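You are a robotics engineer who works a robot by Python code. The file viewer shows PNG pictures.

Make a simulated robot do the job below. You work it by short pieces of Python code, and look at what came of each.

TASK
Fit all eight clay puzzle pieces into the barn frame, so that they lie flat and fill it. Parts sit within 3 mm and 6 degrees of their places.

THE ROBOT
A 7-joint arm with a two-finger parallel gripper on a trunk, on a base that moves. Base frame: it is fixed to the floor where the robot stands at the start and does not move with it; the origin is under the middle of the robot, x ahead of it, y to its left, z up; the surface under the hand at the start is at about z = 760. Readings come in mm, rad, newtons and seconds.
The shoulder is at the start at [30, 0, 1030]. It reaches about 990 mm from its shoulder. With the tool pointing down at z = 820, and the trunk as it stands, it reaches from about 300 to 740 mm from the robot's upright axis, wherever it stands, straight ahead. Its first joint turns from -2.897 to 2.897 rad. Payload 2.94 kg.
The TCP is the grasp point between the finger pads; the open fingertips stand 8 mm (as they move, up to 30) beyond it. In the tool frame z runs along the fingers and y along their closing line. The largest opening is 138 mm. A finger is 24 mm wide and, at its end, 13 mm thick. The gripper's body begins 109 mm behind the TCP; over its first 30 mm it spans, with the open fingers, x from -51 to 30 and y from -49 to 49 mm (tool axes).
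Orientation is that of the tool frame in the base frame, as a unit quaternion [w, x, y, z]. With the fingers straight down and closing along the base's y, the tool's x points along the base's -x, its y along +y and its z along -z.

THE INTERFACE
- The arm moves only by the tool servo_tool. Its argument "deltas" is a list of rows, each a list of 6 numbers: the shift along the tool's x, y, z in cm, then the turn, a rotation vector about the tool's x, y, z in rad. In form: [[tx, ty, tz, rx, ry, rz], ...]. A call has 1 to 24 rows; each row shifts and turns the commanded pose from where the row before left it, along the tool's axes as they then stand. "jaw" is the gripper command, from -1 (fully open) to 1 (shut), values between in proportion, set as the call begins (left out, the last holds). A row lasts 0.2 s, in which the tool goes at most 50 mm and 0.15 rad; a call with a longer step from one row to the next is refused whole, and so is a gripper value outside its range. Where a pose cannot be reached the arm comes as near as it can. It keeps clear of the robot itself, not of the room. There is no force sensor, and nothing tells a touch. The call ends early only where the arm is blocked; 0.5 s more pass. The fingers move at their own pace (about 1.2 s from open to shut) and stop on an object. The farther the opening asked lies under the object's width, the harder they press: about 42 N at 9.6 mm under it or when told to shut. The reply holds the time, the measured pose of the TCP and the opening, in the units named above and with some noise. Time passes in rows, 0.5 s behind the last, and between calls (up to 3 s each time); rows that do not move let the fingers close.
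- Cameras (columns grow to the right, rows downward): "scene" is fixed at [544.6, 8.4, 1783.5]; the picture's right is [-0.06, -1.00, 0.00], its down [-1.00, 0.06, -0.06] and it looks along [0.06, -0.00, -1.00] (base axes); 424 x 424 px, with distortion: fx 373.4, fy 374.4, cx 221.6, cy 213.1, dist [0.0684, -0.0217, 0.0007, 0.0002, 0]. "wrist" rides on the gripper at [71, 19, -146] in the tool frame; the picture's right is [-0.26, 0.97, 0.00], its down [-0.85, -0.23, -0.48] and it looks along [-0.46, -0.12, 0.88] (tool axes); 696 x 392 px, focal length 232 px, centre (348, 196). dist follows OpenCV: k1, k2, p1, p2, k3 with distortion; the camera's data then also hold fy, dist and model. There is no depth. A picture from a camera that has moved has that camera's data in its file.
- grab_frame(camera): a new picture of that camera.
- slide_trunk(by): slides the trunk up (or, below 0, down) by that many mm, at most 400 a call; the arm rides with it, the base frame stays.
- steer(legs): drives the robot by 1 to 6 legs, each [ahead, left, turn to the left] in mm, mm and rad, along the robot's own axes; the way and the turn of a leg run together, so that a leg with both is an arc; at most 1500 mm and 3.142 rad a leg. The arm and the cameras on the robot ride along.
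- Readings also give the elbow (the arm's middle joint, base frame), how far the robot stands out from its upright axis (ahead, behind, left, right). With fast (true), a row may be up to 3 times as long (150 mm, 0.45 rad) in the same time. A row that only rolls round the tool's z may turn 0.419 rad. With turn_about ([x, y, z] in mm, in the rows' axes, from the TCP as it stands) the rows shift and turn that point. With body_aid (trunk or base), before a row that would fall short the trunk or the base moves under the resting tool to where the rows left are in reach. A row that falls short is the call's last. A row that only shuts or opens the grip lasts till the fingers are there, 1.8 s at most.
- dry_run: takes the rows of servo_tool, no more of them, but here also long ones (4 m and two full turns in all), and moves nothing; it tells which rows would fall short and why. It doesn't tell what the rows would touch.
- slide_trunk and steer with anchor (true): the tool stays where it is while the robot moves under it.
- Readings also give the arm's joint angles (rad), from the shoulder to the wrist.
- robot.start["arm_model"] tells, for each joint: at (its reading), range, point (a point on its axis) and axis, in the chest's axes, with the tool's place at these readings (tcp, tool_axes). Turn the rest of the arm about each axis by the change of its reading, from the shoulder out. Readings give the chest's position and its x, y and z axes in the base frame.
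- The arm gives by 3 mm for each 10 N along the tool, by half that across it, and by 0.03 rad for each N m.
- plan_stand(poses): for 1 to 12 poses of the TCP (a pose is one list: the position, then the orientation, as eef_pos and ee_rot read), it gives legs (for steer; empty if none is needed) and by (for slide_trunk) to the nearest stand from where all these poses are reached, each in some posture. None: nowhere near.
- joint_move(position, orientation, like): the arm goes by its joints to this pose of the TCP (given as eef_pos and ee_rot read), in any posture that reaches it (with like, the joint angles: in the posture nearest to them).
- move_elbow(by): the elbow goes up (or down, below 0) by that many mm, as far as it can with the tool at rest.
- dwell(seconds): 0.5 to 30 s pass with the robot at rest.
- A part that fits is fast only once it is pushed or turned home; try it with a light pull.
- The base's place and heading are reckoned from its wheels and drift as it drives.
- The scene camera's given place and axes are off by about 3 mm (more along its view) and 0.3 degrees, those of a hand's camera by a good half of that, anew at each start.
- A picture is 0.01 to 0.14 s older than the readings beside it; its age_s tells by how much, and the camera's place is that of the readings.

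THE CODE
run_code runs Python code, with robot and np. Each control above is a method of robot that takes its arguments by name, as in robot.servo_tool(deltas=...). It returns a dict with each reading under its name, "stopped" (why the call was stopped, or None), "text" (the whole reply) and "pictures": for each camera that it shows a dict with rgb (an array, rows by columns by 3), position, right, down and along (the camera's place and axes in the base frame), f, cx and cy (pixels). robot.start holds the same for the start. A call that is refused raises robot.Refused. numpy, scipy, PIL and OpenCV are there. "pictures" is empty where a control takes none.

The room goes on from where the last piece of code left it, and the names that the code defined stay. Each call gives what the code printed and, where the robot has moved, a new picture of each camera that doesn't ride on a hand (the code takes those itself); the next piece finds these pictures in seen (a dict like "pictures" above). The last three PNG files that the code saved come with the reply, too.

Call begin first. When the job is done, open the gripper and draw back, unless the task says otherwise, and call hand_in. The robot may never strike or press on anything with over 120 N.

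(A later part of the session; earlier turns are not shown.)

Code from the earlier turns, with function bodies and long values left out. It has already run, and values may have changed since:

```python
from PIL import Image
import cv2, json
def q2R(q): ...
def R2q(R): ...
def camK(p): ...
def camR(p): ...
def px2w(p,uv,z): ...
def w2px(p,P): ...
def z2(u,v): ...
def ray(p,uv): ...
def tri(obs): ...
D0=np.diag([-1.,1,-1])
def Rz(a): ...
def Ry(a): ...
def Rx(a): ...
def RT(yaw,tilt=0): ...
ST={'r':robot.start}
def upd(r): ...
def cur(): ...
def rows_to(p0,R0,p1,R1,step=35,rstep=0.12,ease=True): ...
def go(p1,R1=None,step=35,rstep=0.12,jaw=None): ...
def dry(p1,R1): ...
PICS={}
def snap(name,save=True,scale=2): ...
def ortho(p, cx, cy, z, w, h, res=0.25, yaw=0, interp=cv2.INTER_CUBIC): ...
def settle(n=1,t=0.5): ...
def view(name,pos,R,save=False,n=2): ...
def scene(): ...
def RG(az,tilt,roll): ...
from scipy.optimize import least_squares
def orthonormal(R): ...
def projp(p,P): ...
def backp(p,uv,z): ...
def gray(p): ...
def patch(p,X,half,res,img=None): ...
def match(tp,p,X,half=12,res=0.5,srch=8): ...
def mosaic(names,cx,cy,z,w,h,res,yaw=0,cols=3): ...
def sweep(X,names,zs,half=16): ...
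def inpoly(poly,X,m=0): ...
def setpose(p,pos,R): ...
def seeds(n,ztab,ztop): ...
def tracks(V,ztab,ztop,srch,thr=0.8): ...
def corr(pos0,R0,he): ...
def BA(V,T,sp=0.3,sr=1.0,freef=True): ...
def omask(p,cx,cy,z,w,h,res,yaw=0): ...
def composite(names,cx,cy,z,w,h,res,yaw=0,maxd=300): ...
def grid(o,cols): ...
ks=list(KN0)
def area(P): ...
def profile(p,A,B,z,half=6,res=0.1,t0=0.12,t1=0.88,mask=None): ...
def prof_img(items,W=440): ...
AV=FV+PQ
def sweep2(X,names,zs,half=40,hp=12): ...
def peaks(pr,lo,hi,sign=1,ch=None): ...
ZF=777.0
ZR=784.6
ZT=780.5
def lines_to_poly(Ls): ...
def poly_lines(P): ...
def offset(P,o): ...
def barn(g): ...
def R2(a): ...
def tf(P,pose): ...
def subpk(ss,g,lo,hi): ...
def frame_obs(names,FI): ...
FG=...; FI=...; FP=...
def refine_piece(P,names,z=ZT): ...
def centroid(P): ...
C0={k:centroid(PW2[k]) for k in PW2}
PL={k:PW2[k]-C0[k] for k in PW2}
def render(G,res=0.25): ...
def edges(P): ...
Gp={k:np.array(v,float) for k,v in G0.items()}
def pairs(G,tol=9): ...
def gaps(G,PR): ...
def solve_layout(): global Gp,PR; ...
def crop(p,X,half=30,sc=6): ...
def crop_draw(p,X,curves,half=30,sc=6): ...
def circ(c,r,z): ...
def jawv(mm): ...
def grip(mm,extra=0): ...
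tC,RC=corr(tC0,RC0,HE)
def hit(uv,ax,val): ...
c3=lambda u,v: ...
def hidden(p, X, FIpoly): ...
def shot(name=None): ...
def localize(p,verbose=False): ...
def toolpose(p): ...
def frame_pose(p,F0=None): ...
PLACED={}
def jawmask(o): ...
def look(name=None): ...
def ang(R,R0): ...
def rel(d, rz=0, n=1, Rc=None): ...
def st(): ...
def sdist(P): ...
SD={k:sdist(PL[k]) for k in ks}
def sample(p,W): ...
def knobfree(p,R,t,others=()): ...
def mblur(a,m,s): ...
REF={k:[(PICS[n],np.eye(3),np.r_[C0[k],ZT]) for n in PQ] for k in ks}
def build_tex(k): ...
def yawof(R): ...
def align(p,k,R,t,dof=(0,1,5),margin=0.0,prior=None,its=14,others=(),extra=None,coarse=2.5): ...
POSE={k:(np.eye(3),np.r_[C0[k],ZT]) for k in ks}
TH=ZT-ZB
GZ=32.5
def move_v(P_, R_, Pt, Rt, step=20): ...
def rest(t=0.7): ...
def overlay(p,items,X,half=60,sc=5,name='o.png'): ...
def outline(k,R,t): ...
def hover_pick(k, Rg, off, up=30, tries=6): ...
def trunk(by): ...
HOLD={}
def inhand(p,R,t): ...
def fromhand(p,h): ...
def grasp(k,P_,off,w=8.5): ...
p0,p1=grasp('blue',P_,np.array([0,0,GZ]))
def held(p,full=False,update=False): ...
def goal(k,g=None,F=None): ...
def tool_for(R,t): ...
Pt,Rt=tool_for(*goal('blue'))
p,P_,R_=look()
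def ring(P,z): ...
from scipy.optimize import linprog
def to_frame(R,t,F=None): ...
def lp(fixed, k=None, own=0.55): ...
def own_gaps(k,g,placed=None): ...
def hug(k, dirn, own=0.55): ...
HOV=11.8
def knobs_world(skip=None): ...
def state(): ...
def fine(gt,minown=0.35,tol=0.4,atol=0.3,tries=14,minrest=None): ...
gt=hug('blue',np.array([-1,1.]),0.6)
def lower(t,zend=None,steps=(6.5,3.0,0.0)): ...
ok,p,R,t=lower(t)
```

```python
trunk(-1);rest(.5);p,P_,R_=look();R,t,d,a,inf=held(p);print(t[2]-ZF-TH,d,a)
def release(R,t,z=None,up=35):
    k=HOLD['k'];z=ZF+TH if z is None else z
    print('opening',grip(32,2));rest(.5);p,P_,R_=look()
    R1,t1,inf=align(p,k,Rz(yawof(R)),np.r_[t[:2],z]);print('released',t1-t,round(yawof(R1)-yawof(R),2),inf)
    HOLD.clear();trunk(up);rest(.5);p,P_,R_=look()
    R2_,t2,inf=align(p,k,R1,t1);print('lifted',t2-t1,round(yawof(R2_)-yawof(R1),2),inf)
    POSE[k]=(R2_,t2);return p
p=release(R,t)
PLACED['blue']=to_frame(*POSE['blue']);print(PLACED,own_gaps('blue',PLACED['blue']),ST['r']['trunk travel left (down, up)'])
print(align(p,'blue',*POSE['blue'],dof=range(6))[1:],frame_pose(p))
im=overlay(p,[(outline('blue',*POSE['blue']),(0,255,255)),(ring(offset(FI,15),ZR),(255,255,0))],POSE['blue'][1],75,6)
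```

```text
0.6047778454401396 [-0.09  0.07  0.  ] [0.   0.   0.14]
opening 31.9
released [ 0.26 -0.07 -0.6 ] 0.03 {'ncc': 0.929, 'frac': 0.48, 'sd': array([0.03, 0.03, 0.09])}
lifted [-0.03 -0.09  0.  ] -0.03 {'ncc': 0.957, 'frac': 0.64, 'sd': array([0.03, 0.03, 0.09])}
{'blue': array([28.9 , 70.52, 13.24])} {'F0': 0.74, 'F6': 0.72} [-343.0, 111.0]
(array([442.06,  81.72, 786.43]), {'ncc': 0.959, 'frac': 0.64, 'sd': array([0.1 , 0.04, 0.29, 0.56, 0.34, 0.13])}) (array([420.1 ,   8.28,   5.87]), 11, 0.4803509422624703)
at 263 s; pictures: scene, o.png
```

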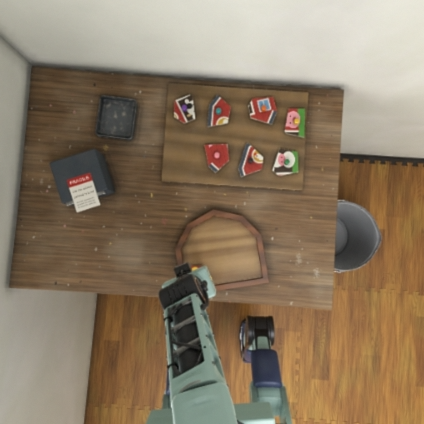

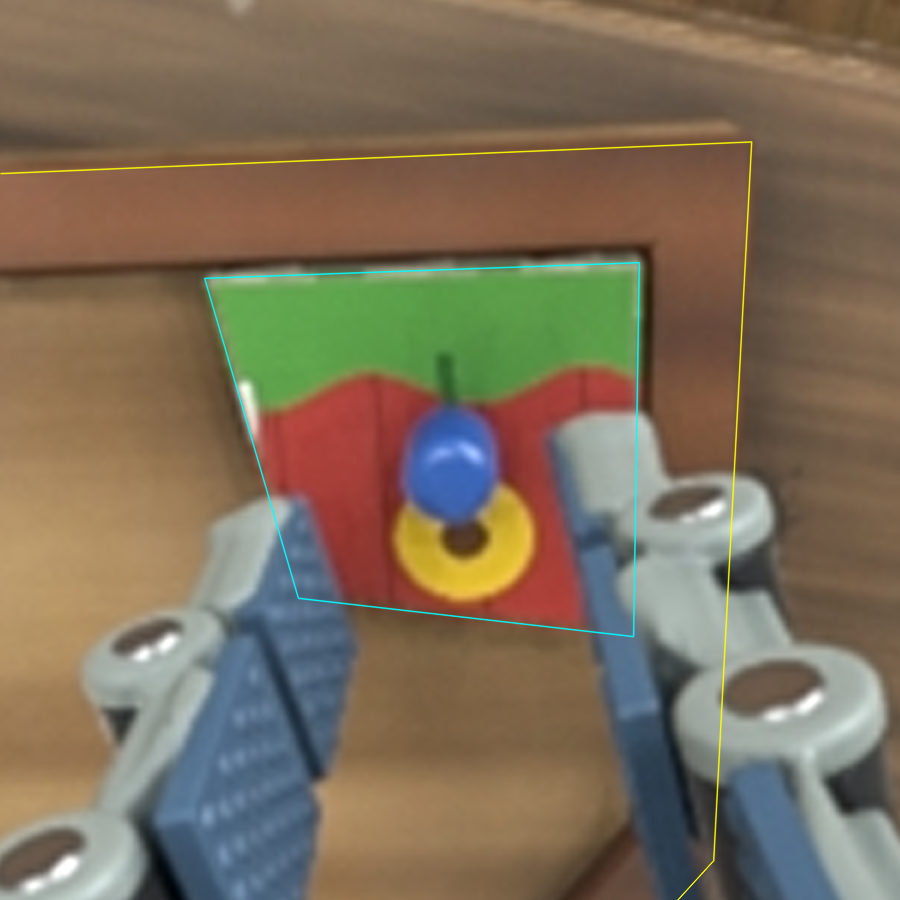

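```python
def multi_z(k,views,R,t,zs):
    # height at which the views agree on the piece's place
    A=[];b=[]
    for p in views:
        R1,t1,inf=align(p,k,R,t,others=knobs_world(k))
        if inf is None or inf['frac']<0.3: continue
        s_=(p['position'][:2]-t1[:2])/(p['position'][2]-t1[2])
        A+=[[1,0,-s_[0]],[0,1,-s_[1]]];b+=list(t1[:2]);print('  ',t1,round(yawof(R1),2),inf['ncc'],inf['frac'])
    x=np.linalg.lstsq(np.array(A),np.array(b),rcond=None)[0];return x[:2],t[2]+x[2]
pa=p
go([470,70,880],RT(15),jaw=-1);go([530,10,850],RT(5));rest();pb,_,_=look();print(pb['nlm'],frame_pose(pb))
go([500,30,850],RT(80));rest();pc,_,_=look();print(pc['nlm'],frame_pose(pc))
go([480,40,850],RT(-90));rest();pd,_,_=look();print(pd['nlm'],frame_pose(pd))
print(multi_z('blue',[pa,pb,pc,pd],*POSE['blue'],None))
Image.fromarray(np.hstack([ortho(q,445,80,786,90,90,0.2,yaw=FP[2]) for q in (pb,pc,pd)])).save('o.png')
```

```text
47 (array([420.07,   8.85,   5.18]), 11, 0.12526884487563272)
21 (array([419.84,   9.04,   5.1 ]), 10, 0.18288524533289152)
14 (array([420.11,   8.5 ,   5.3 ]), 16, 0.0898900506200917)
   [442.29  81.7  785.8 ] 18.51 0.957 0.64
   [442.23  81.95 785.8 ] 18.82 0.933 0.76
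   [441.83  81.91 785.8 ] 18.54 0.946 0.74
   [442.03  81.26 785.8 ] 18.61 0.891 0.9
(array([442.11,  81.58]), np.float64(786.5005883716344))
at 276 s; pictures: scene, o.png
```

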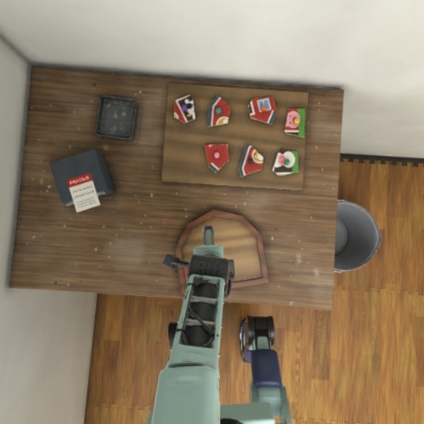

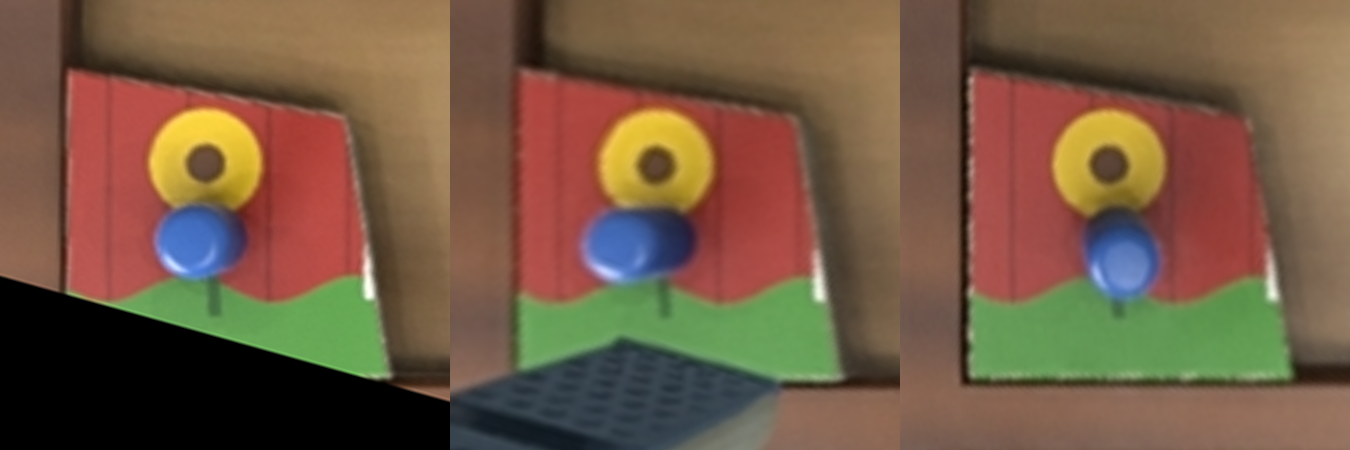

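```python
ob=frame_obs(AV,FI)
def res(x):
    L=poly_lines(tf(barn(x[3:8]),x[:3]))
    return np.array([L[i][0]@X-L[i][1]-(x[8]-x[9]*s if k==0 else -x[10]*s) for k,i,X,s,n in ob])
s=least_squares(res,np.r_[FP,FG,15,0,0],loss='soft_l1',f_scale=0.15);print(s.x)
ZF=777.45;TH=9.0;ZB=771.5
ob=frame_obs(AV,FI)
s=least_squares(lambda x:res(np.r_[x,0]),np.r_[FP,FG,15,0],loss='soft_l1',f_scale=0.15);print(s.x,area(barn(s.x[3:8])))
e=s.fun;EB=[[float(np.median([e[j] for j,o in enumerate(ob) if o[0]==k and o[1]==i])) for i in range(7)] for k in (0,1)];print(np.array(EB))
FP=s.x[:3].copy();FG=s.x[3:8].copy();RW=s.x[8];FI=tf(barn(FG),FP)
solve_layout()
POSE['blue']=(Rz(18.58),np.array([442.11,81.58,786.45]));PLACED['blue']=to_frame(*POSE['blue']);print();print(PLACED,Gp['blue'],own_gaps('blue',PLACED['blue']))
go([520,20,890],RT(-20));trunk(-22)
for k,tl in (('yellow',17),('orange',20),('teal',19),('purple',22)):
    c=C0[k];az=np.degrees(np.arctan2(c[1]-28,c[0]-99));Rg=RG(az,tl,0)
    for up in (0,45):
        P_=np.r_[c,ZT+8]-Rg[:,2]*26+[0,0,up];wr=P_-Rg[:,2]*272
        print(k,c,round(az,1),P_,round(np.linalg.norm(wr-[98.5,28.5,1100])),dry(P_,Rg))
```

```text
[420.21   8.83   5.27 100.39 105.62  64.31 155.81 180.8   15.21  -0.29   0.47]
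[420.2    8.83   5.27 100.4  105.64  64.32 155.83 180.82  15.19  -0.29] 31086.190924513598
[[ 0.16 -0.24  0.04 -0.06  0.16 -0.06 -0.07]
 [-0.17  0.1   0.06 -0.12 -0.03 -0.06  0.06]]
[0.73, 0.68]
('purple', 0, 'black', 3) [1.4 0.6]; ('purple', 1, 'orange', 0) [0.2 0.2]; ('purple', 2, 'green', 4) [0.9 0.7]; ('purple', 3, 'yellow', 0) [0.9 0.1]; ('purple', 4, 'pink', 2) [0.5 0.5]; ('purple', 5, 'teal', 2) [0.4 0.9]; ('teal', 0, 'F', 3) [0.8 0.6]; ('teal', 1, 'black', 4) [0.5 0.9]; ('teal', 2, 'purple', 5) [0.9 0.4]; ('teal', 3, 'pink', 1) [0.7 0.7]; ('teal', 4, 'F', 2) [0.5 0.9]; ('orange', 0, 'purple', 1) [0.2 0.2]; ('orange', 1, 'black', 2) [0.5 0.8]; ('orange', 2, 'F', 5) [0.9 0.6]; ('orange', 3, 'F', 6) [0.4 0.4]; ('orange', 4, 'blue', 2) [0.5 0.6]; ('orange', 5, 'green', 0) [0.8 0.8]; ('yellow', 0, 'purple', 3) [0.1 0.9]; ('yellow', 1, 'green', 3) [0.9 0.7]; ('yellow', 2, 'F', 0) [0.7 0.8]; ('yellow', 3, 'F', 1) [0.9 0.8]; ('yellow', 4, 'pink', 3) [0.7 0.7]; ('blue', 0, 'F', 0) [0.7 0.5]; ('blue', 1, 'green', 1) [0.6 0.9]; ('blue', 2, 'orange', 4) [0.6 0.5]; ('blue', 3, 'F', 6) [0.7 0.9]; ('pink', 0, 'F', 2) [0.8 0.8]; ('pink', 1, 'teal', 3) [0.7 0.7]; ('pink', 2, 'purple', 4) [0.5 0.5]; ('pink', 3, 'yellow', 4) [0.7 0.7]; ('pink', 4, 'F', 1) [0.5 0.4]; ('black', 0, 'F', 4) [0.7 0.9]; ('black', 1, 'F', 5) [0.9 0.9]; ('black', 2, 'orange', 1) [0.8 0.5]; ('black', 3, 'purple', 0) [0.6 1.4]; ('black', 4, 'teal', 1) [0.9 0.5]; ('black', 5, 'F', 3) [0.4 0.8]; ('green', 0, 'orange', 5) [0.8 0.8]; ('green', 1, 'blue', 1) [0.9 0.6]; ('green', 2, 'F', 0) [1.  0.9]; ('green', 3, 'yellow', 1) [0.7 0.9]; ('green', 4, 'purple', 2) [0.7 0.9]; 
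{'blue': array([28.5 , 70.43, 13.31])} [28.63 70.3  13.29] {'F0': 0.38, 'F6': 0.55}
yellow [ 837.8 -210. ] -17.9 [ 830.56 -207.67  813.36] 690 every row is in reach
yellow [ 837.8 -210. ] -17.9 [ 830.56 -207.67  858.36] 690 every row is in reach
orange [ 878.63 -124.6 ] -11.1 [ 869.91 -122.89  812.93] 694 every row is in reach
orange [ 878.63 -124.6 ] -11.1 [ 869.91 -122.89  857.93] 693 every row is in reach
teal [879.07  -3.32] -2.3 [870.61  -2.98 813.08] 685 every row is in reach
teal [879.07  -3.32] -2.3 [870.61  -2.98 858.08] 684 every row is in reach
purple [892.56  87.3 ] 4.3 [882.85  86.58 812.61] 686 every row is in reach
purple [892.56  87.3 ] 4.3 [882.85  86.58 857.61] 685 every row is in reach
at 279 s; pictures: scene
```

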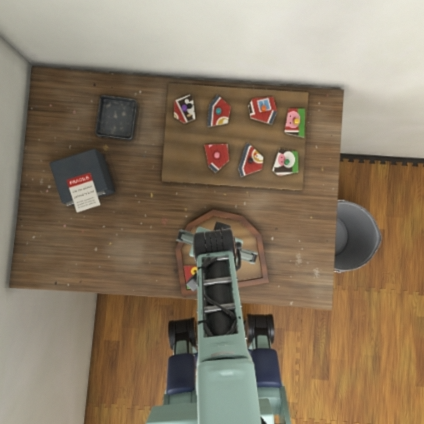

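```python
def tilt_grasp(k,tl):
    c=POSE[k][1];az=np.degrees(np.arctan2(c[1]-28,c[0]-99));Rg=RG(az,tl,0);a=np.radians(tl)
    h=30*np.sin(a)-12*np.cos(a)+6.5
    return Rg,Rz(az)@[-h,0,30*np.cos(a)+12*np.sin(a)+2]
Rg,off=tilt_grasp('yellow',17);print(off)
go([700,-150,890],Rg,jaw=jawv(32));go(POSE['yellow'][1]+off+[0,0,50],Rg)
p,P_,R_=hover_pick('yellow',Rg,off)
im=overlay(p,[(outline('yellow',*POSE['yellow']),(0,255,255))],POSE['yellow'][1],70,5)
```

```text
[-3.61  1.16 34.2 ]
pick yellow piece [ 837.75 -210.    780.5 ] -0.04 {'ncc': 0.987, 'frac': 0.78, 'sd': array([0.02, 0.02, 0.05])} lm 7 err [-0.25 -0.61  0.27] [-0.18 -0.13  0.16]
pick yellow piece [ 837.76 -209.9   780.5 ] 0.0 {'ncc': 0.986, 'frac': 0.79, 'sd': array([0.02, 0.03, 0.06])} lm 8 err [-0.04  0.84  0.04] [ 0.25 -0.18 -0.33]
pick yellow piece [ 837.74 -209.89  780.5 ] -0.01 {'ncc': 0.986, 'frac': 0.79, 'sd': array([0.02, 0.03, 0.06])} lm 8 err [ 1.02  0.78 -0.03] [-0.24  0.34  0.16]
pick yellow piece [ 837.8  -209.96  780.5 ] -0.0 {'ncc': 0.986, 'frac': 0.79, 'sd': array([0.02, 0.02, 0.06])} lm 7 err [-1.01  0.8   0.04] [ 0.32 -0.15  0.15]
pick yellow piece [ 837.76 -210.04  780.5 ] -0.04 {'ncc': 0.987, 'frac': 0.79, 'sd': array([0.02, 0.02, 0.05])} lm 7 err [-0.15 -0.13  0.12] [-0.21 -0.21  0.16]
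at 289 s; pictures: scene, o.png
```

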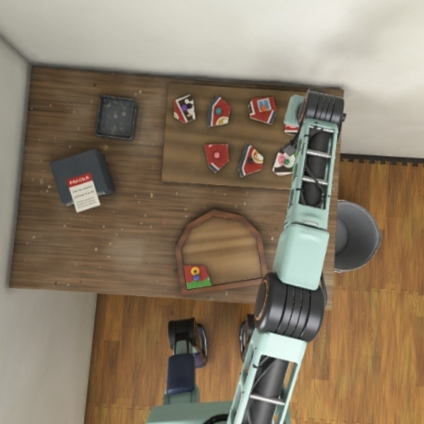

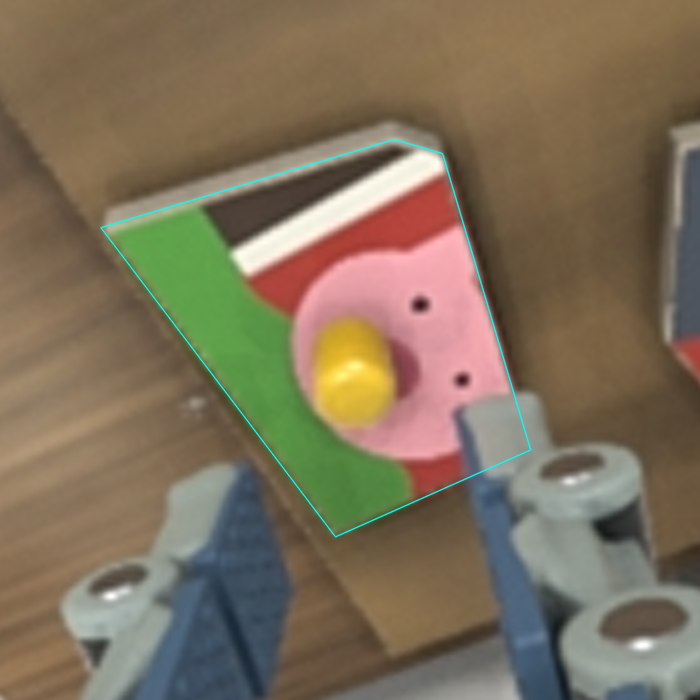

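```python
p0,p1=grasp('yellow',P_,off)
trunk(30);rest();p,P_,R_=look();print(P_,ST['r']['opening']);print(held(p)[2:]);print(held(p,True)[2:])
Image.fromarray(np.hstack([overlay(p1,[(outline('yellow',*POSE['yellow']),(0,255,255))],POSE['yellow'][1],65,5,None),overlay(p,[(outline('yellow',*held(p)[:2]),(0,255,255))],held(p)[1],65,5,None)])).save('o.png')
```

```text
down [ 0.12 -0.24 -0.49] [ 837.81 -209.98  780.5 ] -0.01 {'ncc': 0.982, 'frac': 0.61, 'sd': array([0.02, 0.03, 0.06])}
opening 13.7
shut [ 0.06 -0.05 -0.06] [ 0.03 -0.03 -0.52] piece [0.09 0.05 0.  ] 0.22 {'ncc': 0.987, 'frac': 0.46, 'sd': array([0.02, 0.04, 0.07])}
[ 834.63 -208.79  844.58] 13.7
(array([ 0.02, -0.07,  0.  ]), array([ 0.  , -0.  ,  0.05]), {'ncc': 0.98, 'frac': 0.45, 'sd': array([0.02, 0.05, 0.07])})
(array([-0.21,  0.39, -0.07]), array([1.94, 1.07, 0.96]), {'ncc': 0.984, 'frac': 0.46, 'sd': array([0.17, 0.12, 0.26, 0.35, 0.27, 0.19])})
at 294 s; pictures: scene, o.png
```

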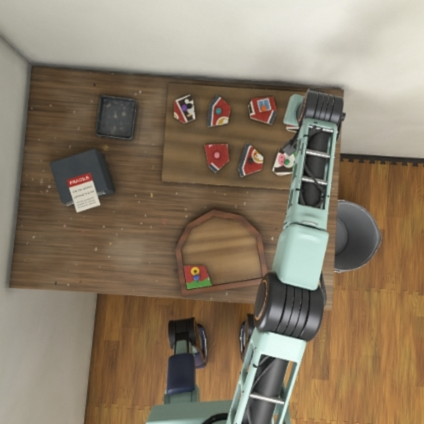

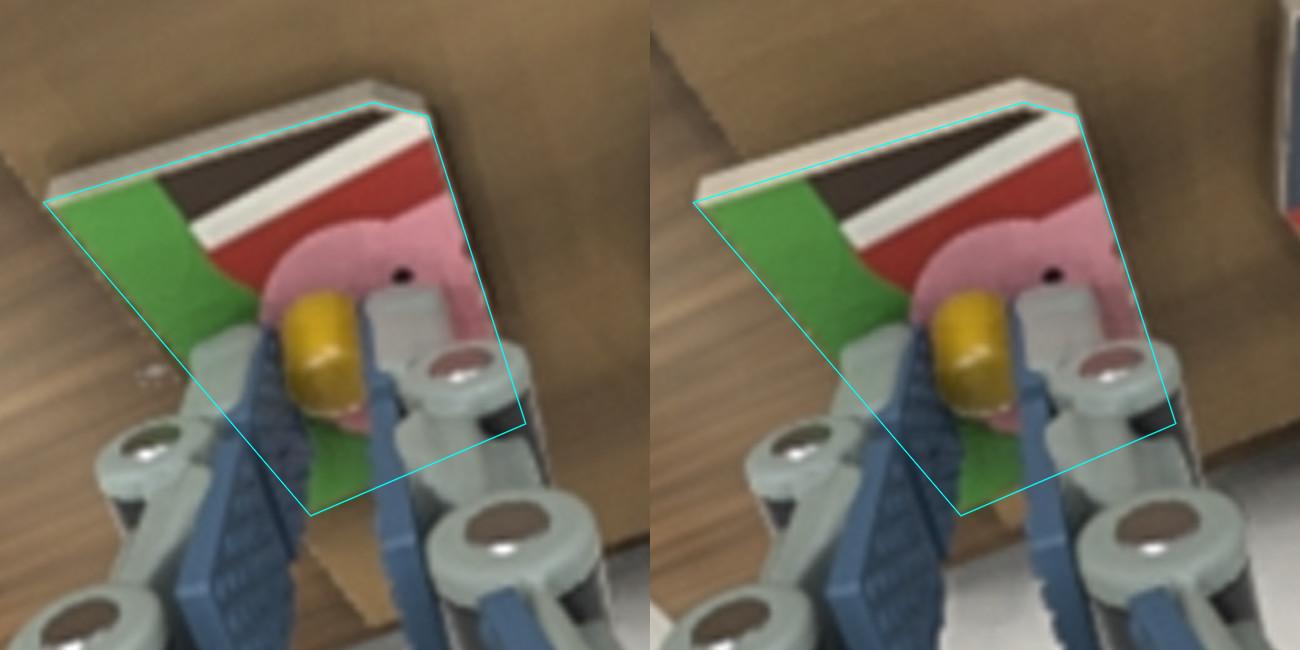

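```python
ZTAB=761.5
def stage(xy):
    k=HOLD['k'];R,t=POSE[k];Rg=Rz(yawof(R));tt=np.r_[xy,ZTAB+TH]
    Pt,Rt=tool_for(Rg,tt);P0,R0=cur()
    go(np.r_[P0[0]-15,P0[1],868],Rt,step=15);go(np.r_[Pt[:2],868],Rt,step=25);go(Pt+[0,0,30],Rt,step=20)
    for i in range(4):
        rest();p,P_,R_,R,t=state();ea=ang(R,Rg);print(t-tt,ea,p['nlm'])
        if np.abs(ea[:2]).max()<0.4: break
        move_v(P_,R_,Pt+[0,0,30],Rg@R.T@R_)
    ok,p,R,t=lower(t,ZTAB+TH,(4,-0.4))
    if t[2]-ZTAB-TH>0.5:
        trunk(-1);rest(.5);p,P_,R_,R,t=state();print(t[2]-ZTAB-TH)
    if t[2]-ZTAB-TH>1.5: print('not down');return p
    return release(R,t,ZTAB+TH,30)
p=stage([560,-200])
im=overlay(p,[(outline('yellow',*POSE['yellow']),(0,255,255))],POSE['yellow'][1],70,5);print(ST['r']['trunk travel left (down, up)'])
```

```text
[-0.99  0.01 31.31] [ 0.25 -0.08  0.01] 30
by -27.31 z above seat 3.86 drift [-0.01 -0.07] inhand [-0.02 -0.01] 0.01 0.99 
by -4.26 z above seat 0.12 drift [ 0.01 -0.03] inhand [-0.02 -0.02] 0.12 0.992 
opening 32.0
released [ 0.05 -0.2  -0.12] -0.26 {'ncc': 0.982, 'frac': 0.6, 'sd': array([0.02, 0.03, 0.06])}
lifted [-0.04  0.02  0.  ] -0.04 {'ncc': 0.987, 'frac': 0.78, 'sd': array([0.02, 0.03, 0.06])}
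[-319.0, 135.0]
at 305 s; pictures: scene, o.png
```

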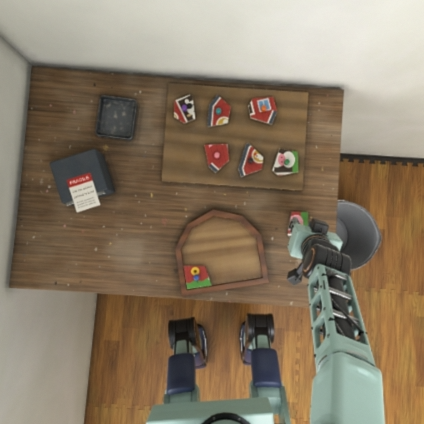

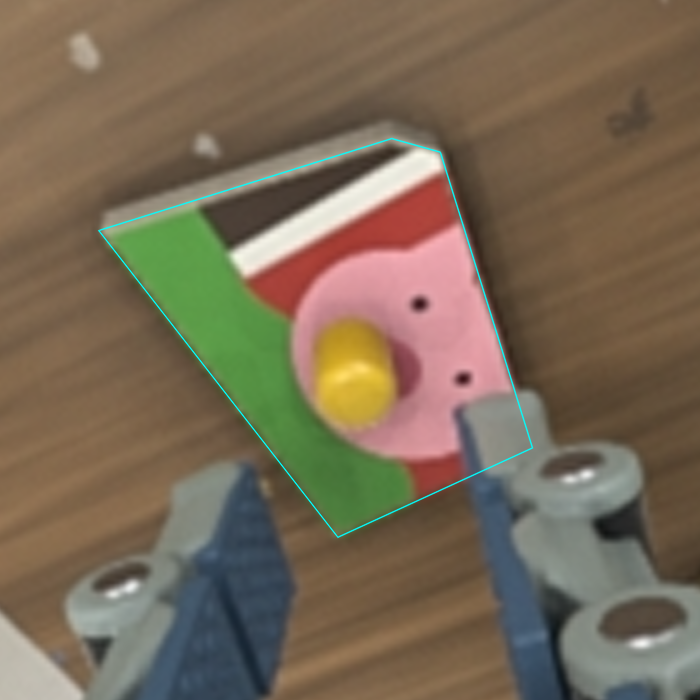

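```python
VIRT={k:[] for k in ks}
def resurvey(k,yaws,zup=48):
    R,t=POSE[k];ps=[]
    for y in yaws:
        Rt=RT(y);cam=t+Rz(y)@[-14,0,0];P_=cam-Rt@tC;P_[2]=t[2]+zup
        go(P_,Rt,jaw=-1);rest();p,_,_=look();R1,t1,inf=align(p,k,R,t,others=[]);print(y,p['nlm'],t1,round(yawof(R1),2),inf)
        REF[k].append((p,R1,t1))
        q={a:b for a,b in p.items()};setpose(q,R1.T@(p['position']-t1)+np.r_[C0[k],ZT],R1.T@camR(p))
        n='v_%s_%d'%(k,len(VIRT[k]));PICS[n]=q;VIRT[k].append(n);ps.append(np.r_[t1,yawof(R1)])
    m=np.mean(ps,0);POSE[k]=(Rz(m[3]),m[:3]);build_tex(k)
    P2,st_=refine_piece(PL[k]+C0[k],VIRT[k]);print(st_)
    return P2-C0[k]
def show_outline(k,Ps,sc=0.125):
    im=composite(VIRT[k],*C0[k],ZT,110,110,sc).copy()
    for P_,col in zip(Ps,((0,255,255),(255,255,0))):
        q=np.stack([55/sc-.5-P_[:,1]/sc,55/sc-.5-P_[:,0]/sc],1)
        cv2.polylines(im,[np.round(q*16).astype(np.int32)],True,col,1,cv2.LINE_AA,4)
    Image.fromarray(im).save('o.png')
go([560,-200,850],RT(-18))
Pn=resurvey('yellow',(-100,-30,40,110));print(Pn-PL['yellow']);show_outline('yellow',[Pn])
```

```text
-100 34 [ 559.21 -200.16  770.5 ] 0.05 {'ncc': 0.97, 'frac': 0.92, 'sd': array([0.02, 0.02, 0.05])}
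-30 15 [ 559.26 -200.07  770.5 ] 0.09 {'ncc': 0.981, 'frac': 0.93, 'sd': array([0.02, 0.02, 0.05])}
40 8 [ 559.09 -200.1   770.5 ] 0.06 {'ncc': 0.982, 'frac': 0.93, 'sd': array([0.02, 0.02, 0.05])}
110 34 [ 558.98 -200.17  770.5 ] 0.08 {'ncc': 0.979, 'frac': 0.92, 'sd': array([0.02, 0.02, 0.05])}
[(4, -0.07, -0.0), (28, -0.17, -0.02), (44, 0.04, -0.02), (24, 0.13, -0.11), (32, -0.05, -0.02)]
[[ 0.01 -0.08]
 [ 0.19  0.07]
 [ 0.17 -0.08]
 [ 0.21 -0.04]
 [ 0.04 -0.05]]
at 320 s; pictures: scene, o.png
```

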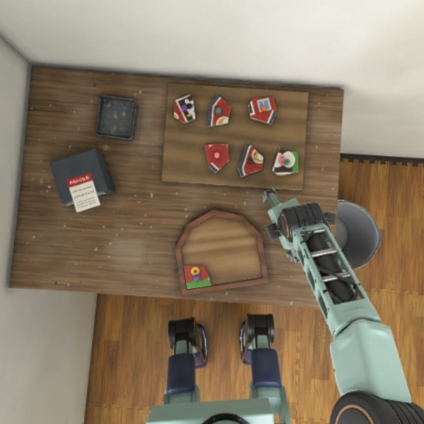

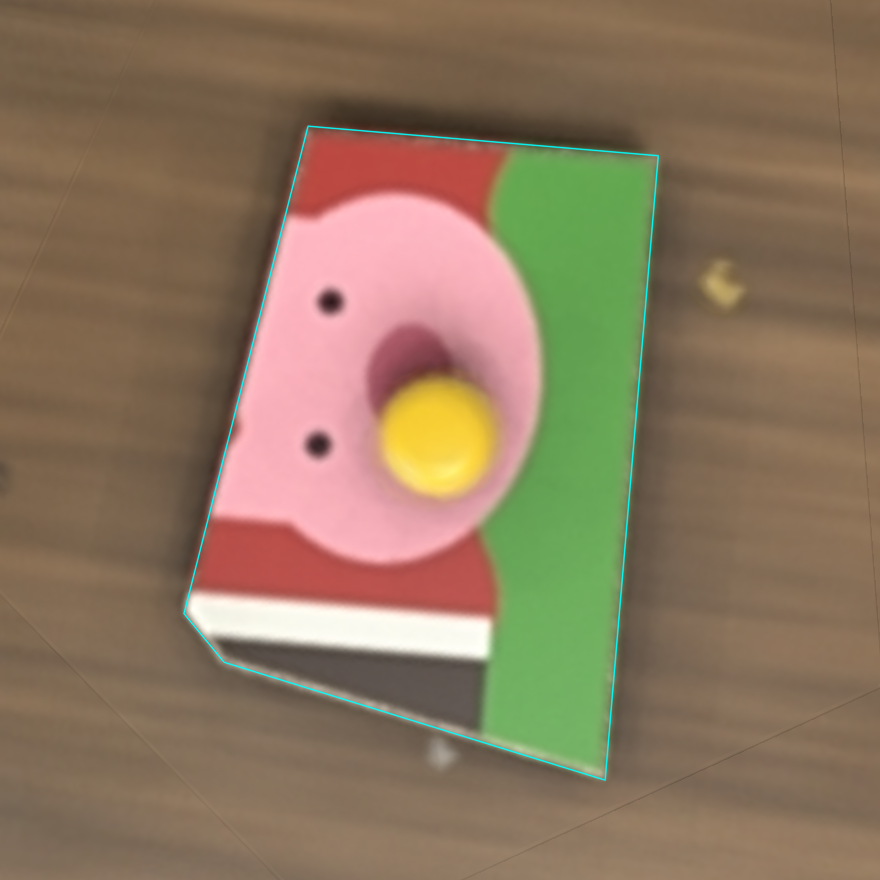

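```python
def set_outline(k,Pn,w=0.7):
    PL[k]=(1-w)*PL[k]+w*Pn;SD[k]=sdist(PL[k])
set_outline('yellow',Pn)
import io,contextlib
def relayout():
    with contextlib.redirect_stdout(io.StringIO()) as f: solve_layout()
    print('gaps',f.getvalue().split('\n')[0])
relayout()
def pick(k,yaw):
    off=np.array([0,0,GZ]);P0,R0=cur();t=POSE[k][1]
    if np.linalg.norm(P0[:2]-t[:2])>120:
        go(np.r_[P0[:2],max(P0[2],865)],R0,jaw=jawv(32))
        y0=yawof(R0@D0)
        if abs(yaw-y0)>150: go(np.r_[(P0[:2]+t[:2])/2,870],RT((yaw+y0)/2))
        go(np.r_[t[:2],865],RT(yaw))
    else:
        y0=yawof(R0@D0);go(np.r_[P0[:2],t[2]+70],RT((yaw+y0)/2),jaw=jawv(32))
    p,P_,R_=hover_pick(k,RT(yaw),off)
    p0,p1=grasp(k,P_,off)
    trunk(30);rest();p,P_,R_=look();print('lifted',ST['r']['opening'],held(p)[2:],HOLD['h'][1])
    return p1,p
def carry(gt):
    k=HOLD['k'];Pt,Rt=tool_for(*goal(k,gt));P0,R0=cur();y0=yawof(R0@D0);y1=yawof(Rt@D0);print('place yaw',y0,y1)
    go(np.r_[P0[:2],872],R0,step=20)
    if abs(y1-y0)>120: go(np.r_[(P0[:2]+Pt[:2])/2,875],RT((y0+y1)/2),step=25,rstep=0.09)
    go(np.r_[Pt[:2],872],Rt,step=25,rstep=0.09)
    rest();p,P_,R_,R,t=state();print('frame',frame_pose(p),FP,'lm',p['nlm'])
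    move_v(P_,R_,Pt+[0,0,30],Rt,15)
    rest();p,P_,R_,R,t=state();print(P_-Pt,ang(R_,Rt),held(p)[2:])
    return p
def show(p,half=110,sc=4):
    it=[(ring(offset(FI,RW),ZR),(255,255,0)),(ring(offset(FI,1.5),ZR),(255,255,0))]+[(outline(m,*goal(m,h)),(0,255,0)) for m,h in PLACED.items()]
    if HOLD: R,t=held(p)[:2];it.append((outline(HOLD['k'],R,t),(0,255,255)))
    else: t=backp(p,np.array([348,150.]),ZR)
    overlay(p,it,t,half,sc)
pick('yellow',60)
gt=hug('yellow',np.array([-1,-1.]),0.55);print(gt,Gp['yellow'],own_gaps('yellow',gt))
p=carry(gt);show(p)
```

```text
gaps [0.73, 0.68]
pick yellow piece [ 559.13 -200.18  770.5 ] 0.15 {'ncc': 0.971, 'frac': 0.62, 'sd': array([0.02, 0.03, 0.07])} lm 34 err [-0.03  0.51  0.34] [ 0.02 -0.44  0.08]
pick yellow piece [ 559.11 -200.15  770.5 ] 0.13 {'ncc': 0.972, 'frac': 0.6, 'sd': array([0.02, 0.03, 0.07])} lm 36 err [-0.05 -0.51 -0.69] [0.07 0.05 0.08]
down [-0.1  -0.23 -0.14] [ 559.16 -200.16  770.5 ] 0.18 {'ncc': 0.926, 'frac': 0.44, 'sd': array([0.03, 0.03, 0.08])}
opening 13.7
shut [ 0.02 -0.01 -0.01] [0.01 0.03 0.01] piece [-0.27  0.13  0.  ] 0.07 {'ncc': 0.959, 'frac': 0.36, 'sd': array([0.02, 0.05, 0.08])}
lifted 13.7 (array([0.06, 0.19, 0.  ]), array([-0.  , -0.  ,  0.24]), {'ncc': 0.947, 'frac': 0.35, 'sd': array([0.02, 0.05, 0.09])}) [-0.21  0.28 32.35]
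[ 24.71 -62.18 -85.13] [ 24.94 -61.9  -85.1 ] {'F0': 0.55, 'F1': 0.55}
place yaw 60.001455561654744 -19.84047918238086
  in-hand change [0.42 0.03 0.  ] [-0.    0.    0.25] {'ncc': 0.921, 'frac': 0.35, 'sd': array([0.05, 0.02, 0.09])}
frame (array([420.75,   9.27,   5.16]), 12, 0.3576862698143062) [420.2    8.83   5.27] lm 37
  in-hand change [0.42 0.02 0.  ] [-0.    0.    0.23] {'ncc': 0.921, 'frac': 0.35, 'sd': array([0.05, 0.02, 0.09])}
[-0.09  0.75 30.78] [-0.15  0.18 -0.05] (array([0.42, 0.02, 0.  ]), array([-0.  ,  0.  ,  0.23]), {'ncc': 0.921, 'frac': 0.35, 'sd': array([0.05, 0.02, 0.09])})
at 336 s; pictures: scene, o.png
```

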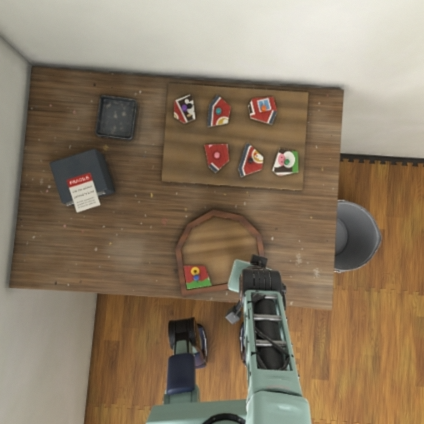

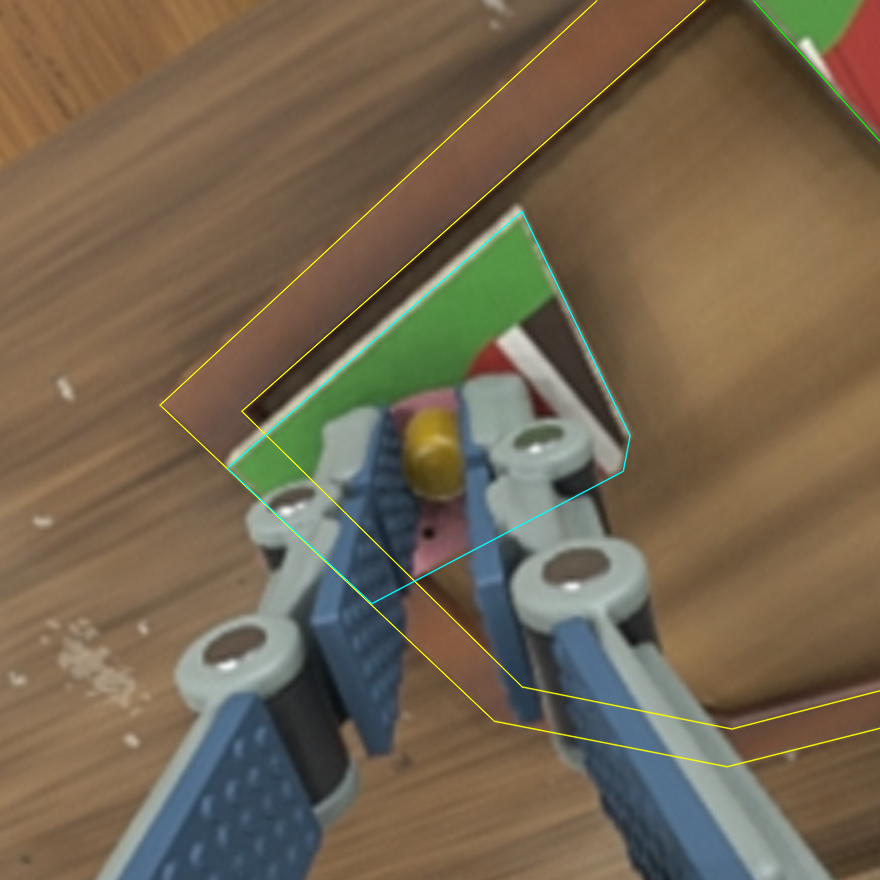

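```python
pg=HOLD['p']
for m in (0,-0.3,-0.8,-1.5,-2.5):
    out=[]
    for q in (pg,p):
        R,t=fromhand(q,HOLD['h']);R1,t1,inf=align(q,'yellow',R,t,margin=m,coarse=1.2);h=inhand(q,R1,t1)
        out.append((h[1][:2],round(float(ang(R1,R)[2]),2),inf['ncc']))
    print(m,out)
for q in (pa,pb,pc,pd,p):
    print([(lambda r:(r[1][:2],round(yawof(r[0]),2)))(align(q,'blue',*POSE['blue'],margin=m,coarse=1.2)) for m in (0,-1.5)])
a=pg['rgb'][95:215,280:420].astype(float);b=p['rgb'][95:215,280:420].astype(float)
Image.fromarray(np.hstack([cv2.resize(x,None,fx=5,fy=5,interpolation=cv2.INTER_CUBIC).clip(0,255).astype(np.uint8) for x in (a,b)])).save('o.png')
```

```text
0 [(array([-0.21,  0.28]), 0.0, 0.959), (array([-0.84,  0.57]), 0.28, 0.884)]
-0.3 [(array([-0.25,  0.28]), 0.06, 0.969), (array([-0.59,  0.44]), 0.24, 0.92)]
-0.8 [(array([-0.24,  0.28]), 0.06, 0.979), (array([-0.4 ,  0.37]), 0.15, 0.955)]
-1.5 [(array([-0.21,  0.31]), 0.02, 0.985), (array([-0.23,  0.34]), 0.03, 0.977)]
-2.5 [(array([-0.2 ,  0.32]), 0.0, 0.986), (array([-0.19,  0.34]), 0.0, 0.979)]
[(array([442.05,  81.73]), np.float64(18.46)), (array([442.04,  81.69]), np.float64(18.58))]
[(array([442.23,  81.79]), np.float64(18.76)), (array([442.3 ,  81.77]), np.float64(18.74))]
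[(array([441.88,  81.57]), np.float64(18.52)), (array([441.89,  81.6 ]), np.float64(18.51))]
[(array([442.21,  81.38]), np.float64(18.54)), (array([442.08,  81.33]), np.float64(18.59))]
[(array([442.26,  81.66]), np.float64(18.59)), (array([442.26,  81.68]), np.float64(18.65))]
at 336 s; pictures: o.png
```

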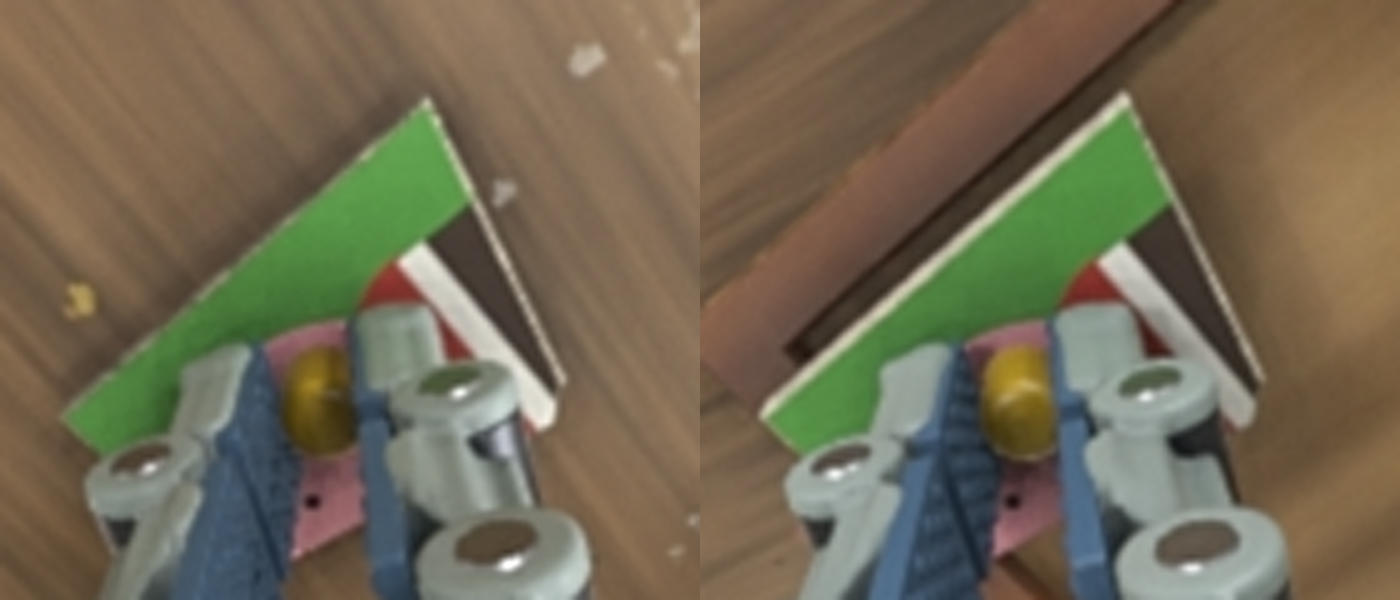

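```python
align.__defaults__=((0,1,5),-1.5,None,14,(),None,2.5)
def held(p,full=False,update=False):
    k=HOLD['k'];R,t=fromhand(p,HOLD['h'])
    if full: R2_,t2,inf=align(p,k,R,t,dof=range(6),prior=[2,2,1,.03,.03,.05],coarse=1.5)
    else: R2_,t2,inf=align(p,k,R,t,coarse=1.5)
    if update: HOLD['h']=inhand(p,R2_,t2)
    return R2_,t2,t2-t,ang(R2_,R),inf
held(pg,update=True)
ok,t=fine(gt,minown=0.3,tol=0.45,atol=0.3,tries=20);print(ok)
if ok:
    ok,p,R,t=lower(t,steps=(6.5,3.0,-0.4));show(p,80,5)
```

```text
0 err [-0.13  0.68 18.99] [-0.15  0.18 -0.01] {'F0': 0.48, 'F1': 1.24} rest 0.38 43
1 err [ 0.01  0.76 -1.38] [ 0.33 -0.35 -0.01] {'F0': 0.62, 'F1': 1.3} rest 0.36 45
2 err [ 0.93 -0.59 -0.02] [-0.13  0.22 -0.01] {'F0': 1.42, 'F1': -0.13} rest 0.36 45
3 err [0.03 0.48 0.75] [-0.13  0.19 -0.  ] {'F0': 0.63, 'F1': 1.03} rest 0.38 45
4 err [ 0.22 -0.54 -0.38] [-0.17 -0.31 -0.  ] {'F0': 0.71, 'F1': -0.01} rest 0.37 44
5 err [ 0.21 -1.13  0.01] [ 0.37  0.16 -0.  ] {'F0': 0.66, 'F1': -0.59} rest 0.37 44
6 err [ 0.5  -0.36 -0.16] [-0.15 -0.3   0.01] {'F0': 1.01, 'F1': 0.15} rest 0.37 45
7 err [-1.11 -1.16  1.08] [-0.14  0.18  0.01] {'F0': -0.67, 'F1': -0.49} rest 0.4 42
8 err [ 0.26  1.   -0.04] [ 0.33 -0.33  0.  ] {'F0': 0.9, 'F1': 1.52} rest 0.29 45
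9 err [ 0.01 -0.22 -0.23] [-0.13  0.2   0.02] {'F0': 0.52, 'F1': 0.33} rest 0.38 44
True
by -5.07 z above seat 6.45 drift [-0.64 -0.09] inhand [0.03 0.02] 0.02 0.978 {'F0': -0.12, 'F1': 0.3}
by -3.45 z above seat 3.39 drift [-0.59  0.01] inhand [0.03 0.02] 0.03 0.978 {'F0': -0.05, 'F1': 0.4}
by -3.79 z above seat -0.17 drift [-0.32 -0.11] inhand [0.07 0.04] 0.01 0.978 {'F0': 0.2, 'F1': 0.24}
at 352 s; pictures: scene, o.png
```

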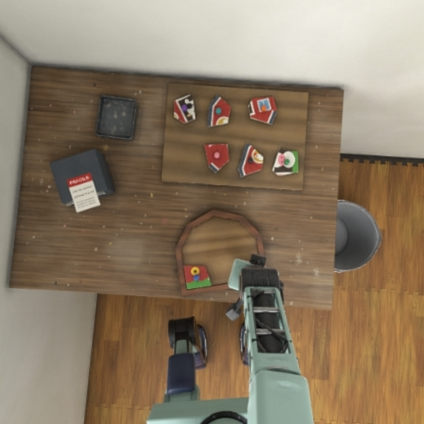

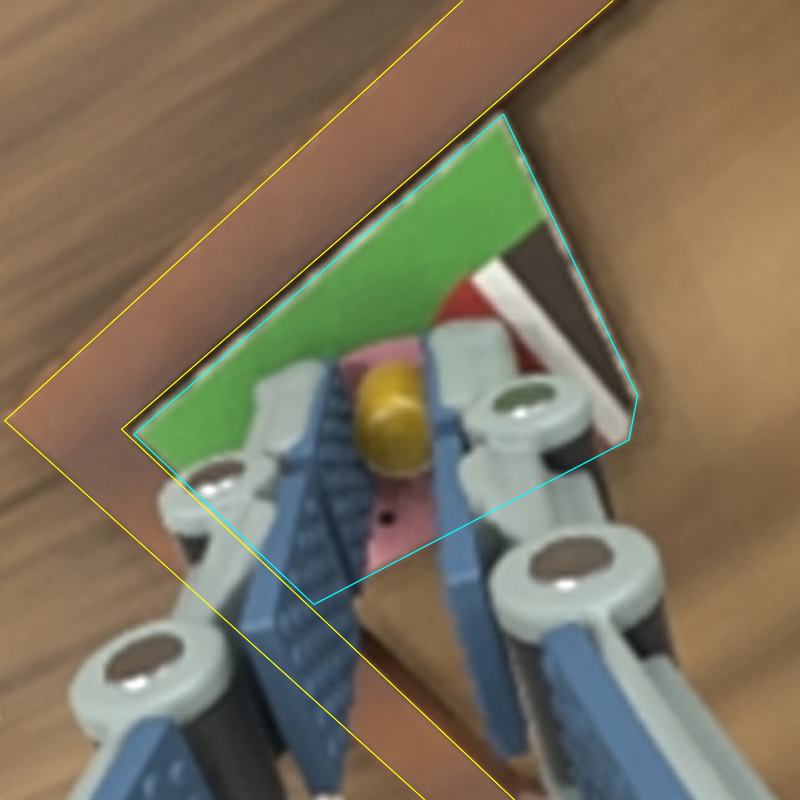

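```python
p=release(R,t)
PLACED['yellow']=to_frame(*POSE['yellow'])
def frame_fit(views):
    x=FP.copy()
    for it in range(2):
        ob=[o for o in frame_obs(views,tf(barn(FG),x)) if o[0]==0 and o[3]<0.0]
        def res(x):
            L=poly_lines(tf(barn(FG),x))
            return np.array([L[i][0]@X-L[i][1]-(RW+0.29*s+EB[0][i]) for k,i,X,s,n in ob])
        s=least_squares(res,x,loss='soft_l1',f_scale=.12);x=s.x
    return x,len(ob),round(float(np.median(np.abs(s.fun))),2)
def audit(views=(((520,5,860),10),((520,-20,860),-50),((500,45,860),70)),update=True):
    vs=[];P0,R0=cur();go(np.r_[P0[:2],max(P0[2],865)],R0,jaw=-1)
    for pos,y in views:
        y0=yawof(cur()[1]@D0)
        if abs(y-y0)>150: go(pos,RT((y+y0)/2))
        go(pos,RT(y));rest();vs.append(look()[0])
    print('frame',frame_fit(vs),'model',FP)
    for k in PLACED:
        R,t=POSE[k];A=[];b=[];ys=[];w=[]
        for q in vs:
            R1,t1,inf=align(q,k,R,t,others=knobs_world(k))
            if inf is None or inf['frac']<0.4: continue
            s_=(q['position'][:2]-t1[:2])/(q['position'][2]-t1[2]);A+=[[1,0,-s_[0]],[0,1,-s_[1]]];b+=list(t1[:2]);ys.append((yawof(R1)-yawof(R)+180)%360-180);w.append(inf['frac']**2*(200/np.linalg.norm(q['position']-t))**4)
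        if not ys: print(k,'not seen');continue
        xy=np.average(np.reshape(b,(-1,2)),0,w);dz=np.linalg.lstsq(np.array(A),np.array(b),rcond=None)[0][2] if len(ys)>1 else np.nan
        Rn=Rz(yawof(R)+np.average(ys,0,w));print(k,len(ys),'moved',xy-t[:2],round(np.average(ys,0,w),2),'dz',round(dz,2),'off nominal',to_frame(Rn,xy)-Gp[k])
        if update: POSE[k]=(Rn,np.r_[xy,t[2]]);PLACED[k]=to_frame(*POSE[k])
    for k in PLACED: print(k,own_gaps(k,PLACED[k]))
    Image.fromarray(ortho(vs[0],*tf([90,0],FP),786,250,230,0.25,yaw=FP[2])).save('o.png')
    return vs
vs=audit();print(ST['r']['trunk travel left (down, up)'])
```

```text
opening 31.6
released [-0.04 -0.02  0.17] -0.02 {'ncc': 0.95, 'frac': 0.42, 'sd': array([0.04, 0.04, 0.11])}
lifted [-0.1   0.01  0.  ] -0.07 {'ncc': 0.979, 'frac': 0.63, 'sd': array([0.03, 0.02, 0.09])}
frame (array([420.34,   8.82,   5.32]), 41, 0.18) model [420.2    8.83   5.27]
blue 3 moved [0.   0.08] 0.01 dz -0.03 off nominal [-0.13  0.22  0.03]
yellow 3 moved [-0.01 -0.02] 0.07 dz -0.55 off nominal [-0.73 -0.6  -0.06]
blue {'F0': 0.4, 'F6': 0.46}
yellow {'F0': 0.03, 'F1': 0.22}
[-342.0, 111.0]
at 366 s; pictures: scene, o.png
```

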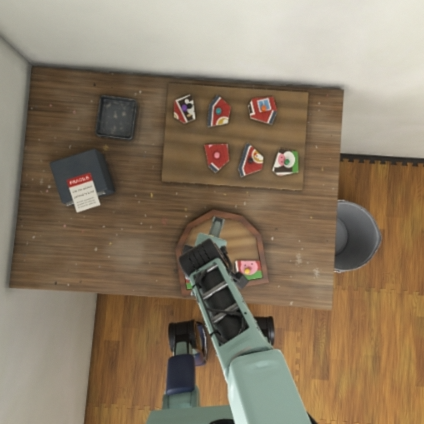

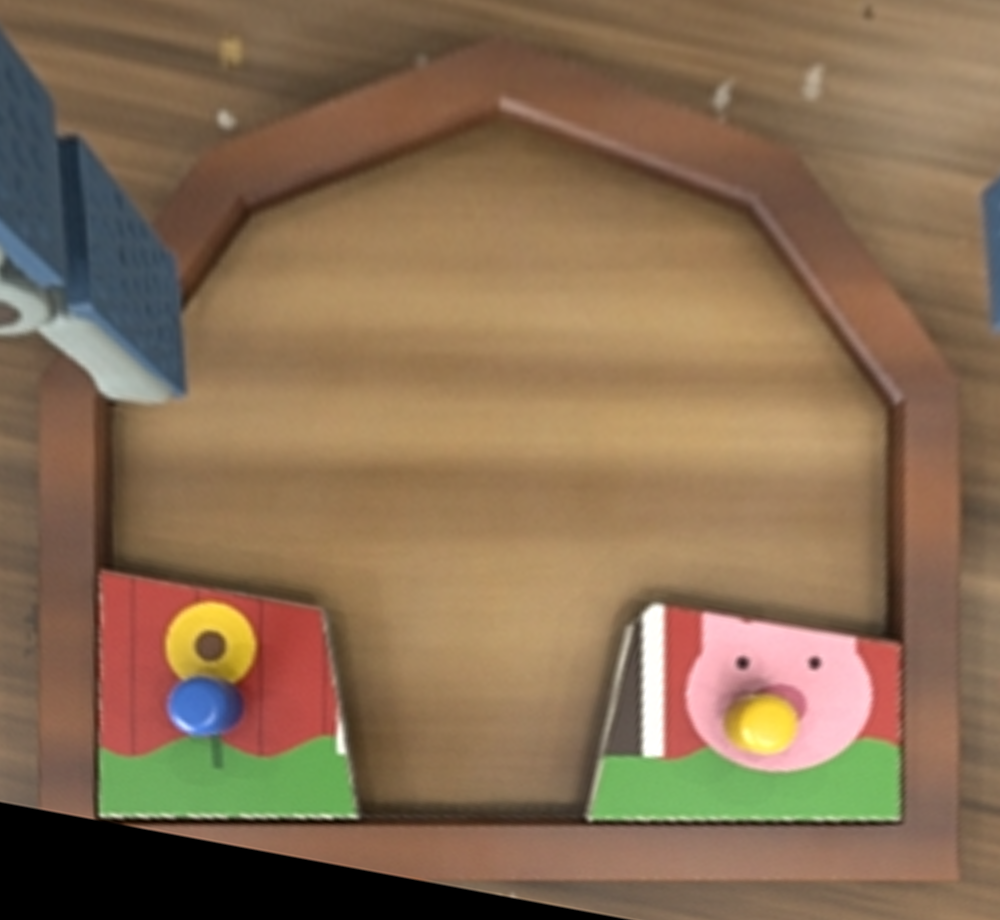

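```python
def trunk_home():
    by=ST['r']['trunk travel left (down, up)'][0]+321
    if abs(by)>3:
        P0,R0=cur()
        if P0[2]+by<860: go(np.r_[P0[:2],862-by],R0)
        trunk(by)
def fine(gt,minown=0.35,tol=0.4,atol=0.3,tries=14,minrest=None):
    k=HOLD['k'];Rg,tg_=goal(k,gt);tg_=tg_+[0,0,HOV+1];last=None;rng=np.random.default_rng()
    def check(tag):
        p,P_,R_,R,t=state();g=to_frame(R,t);og=own_gaps(k,g);e=t-tg_;ea=ang(R,Rg)
        rs=lp({**PLACED,k:g})[0] if np.abs(e[:2]).max()<1.5 else -9
        if rs is None: rs=-9
        print(tag,'err',e,ea,og,'rest',round(rs,2),p['nlm'])
        good=min(og.values(),default=9)>=minown and np.linalg.norm(e[:2])<tol and abs(ea[2])<atol and np.abs(ea[:2]).max()<0.42 and -2.8<e[2]<2.5 and (minrest is None or rs>=minrest)
        return good,P_,R_,R,t,e
    for i in range(tries):
        rest();good,P_,R_,R,t,e=check(i)
        if good:
            trunk(-1);rest(.5);good,P_,R_,R,t,e=check('  after trunk')
            if good: return True,t
        if i==tries-1: break
        Rt=Rg@R.T@R_;Pt=tg_-Rg@R.T@(t-P_)
        if last is not None and np.linalg.norm(t-last)<0.3:
            a=rng.uniform(0,6.28);via=Pt+[2.5*np.cos(a),2.5*np.sin(a),4]
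            move_v(P_,R_,via,Rt);rest(.5);p,P_,R_=look()
        move_v(P_,R_,Pt,Rt);last=t
    return False,t
trunk_home();go([680,-150,870],RT(-20))
go([680,-240,860],RT(-110))
Pn=resurvey('green',(-110,-140));go([700,-200,860],RT(0));Pn=resurvey('green',(70,130));print(Pn-PL['green']);show_outline('green',[Pn])
```

```text
-110 17 [ 730.78 -176.94  780.5 ] -0.09 {'ncc': 0.992, 'frac': 0.92, 'sd': array([0.01, 0.02, 0.05])}
-140 36 [ 730.78 -176.96  780.5 ] -0.07 {'ncc': 0.992, 'frac': 0.93, 'sd': array([0.01, 0.02, 0.05])}
[(6, -0.05, -0.27), (14, -0.04, -0.05), (14, 0.06, -0.08), (14, 0.03, -0.24), (16, -0.11, 0.01)]
70 6 [ 730.64 -176.71  780.5 ] -0.03 {'ncc': 0.995, 'frac': 0.92, 'sd': array([0.01, 0.02, 0.04])}
130 24 [ 730.59 -177.07  780.5 ] -0.08 {'ncc': 0.995, 'frac': 0.92, 'sd': array([0.01, 0.02, 0.04])}
[(12, -0.04, -0.27), (28, -0.03, -0.07), (28, 0.07, -0.04), (28, 0.02, -0.19), (32, -0.1, 0.02)]
[[-0.12 -0.04]
 [-0.01 -0.22]
 [ 0.11 -0.11]
 [ 0.18 -0.04]
 [-0.16 -0.07]]
at 388 s; pictures: scene, o.png
```

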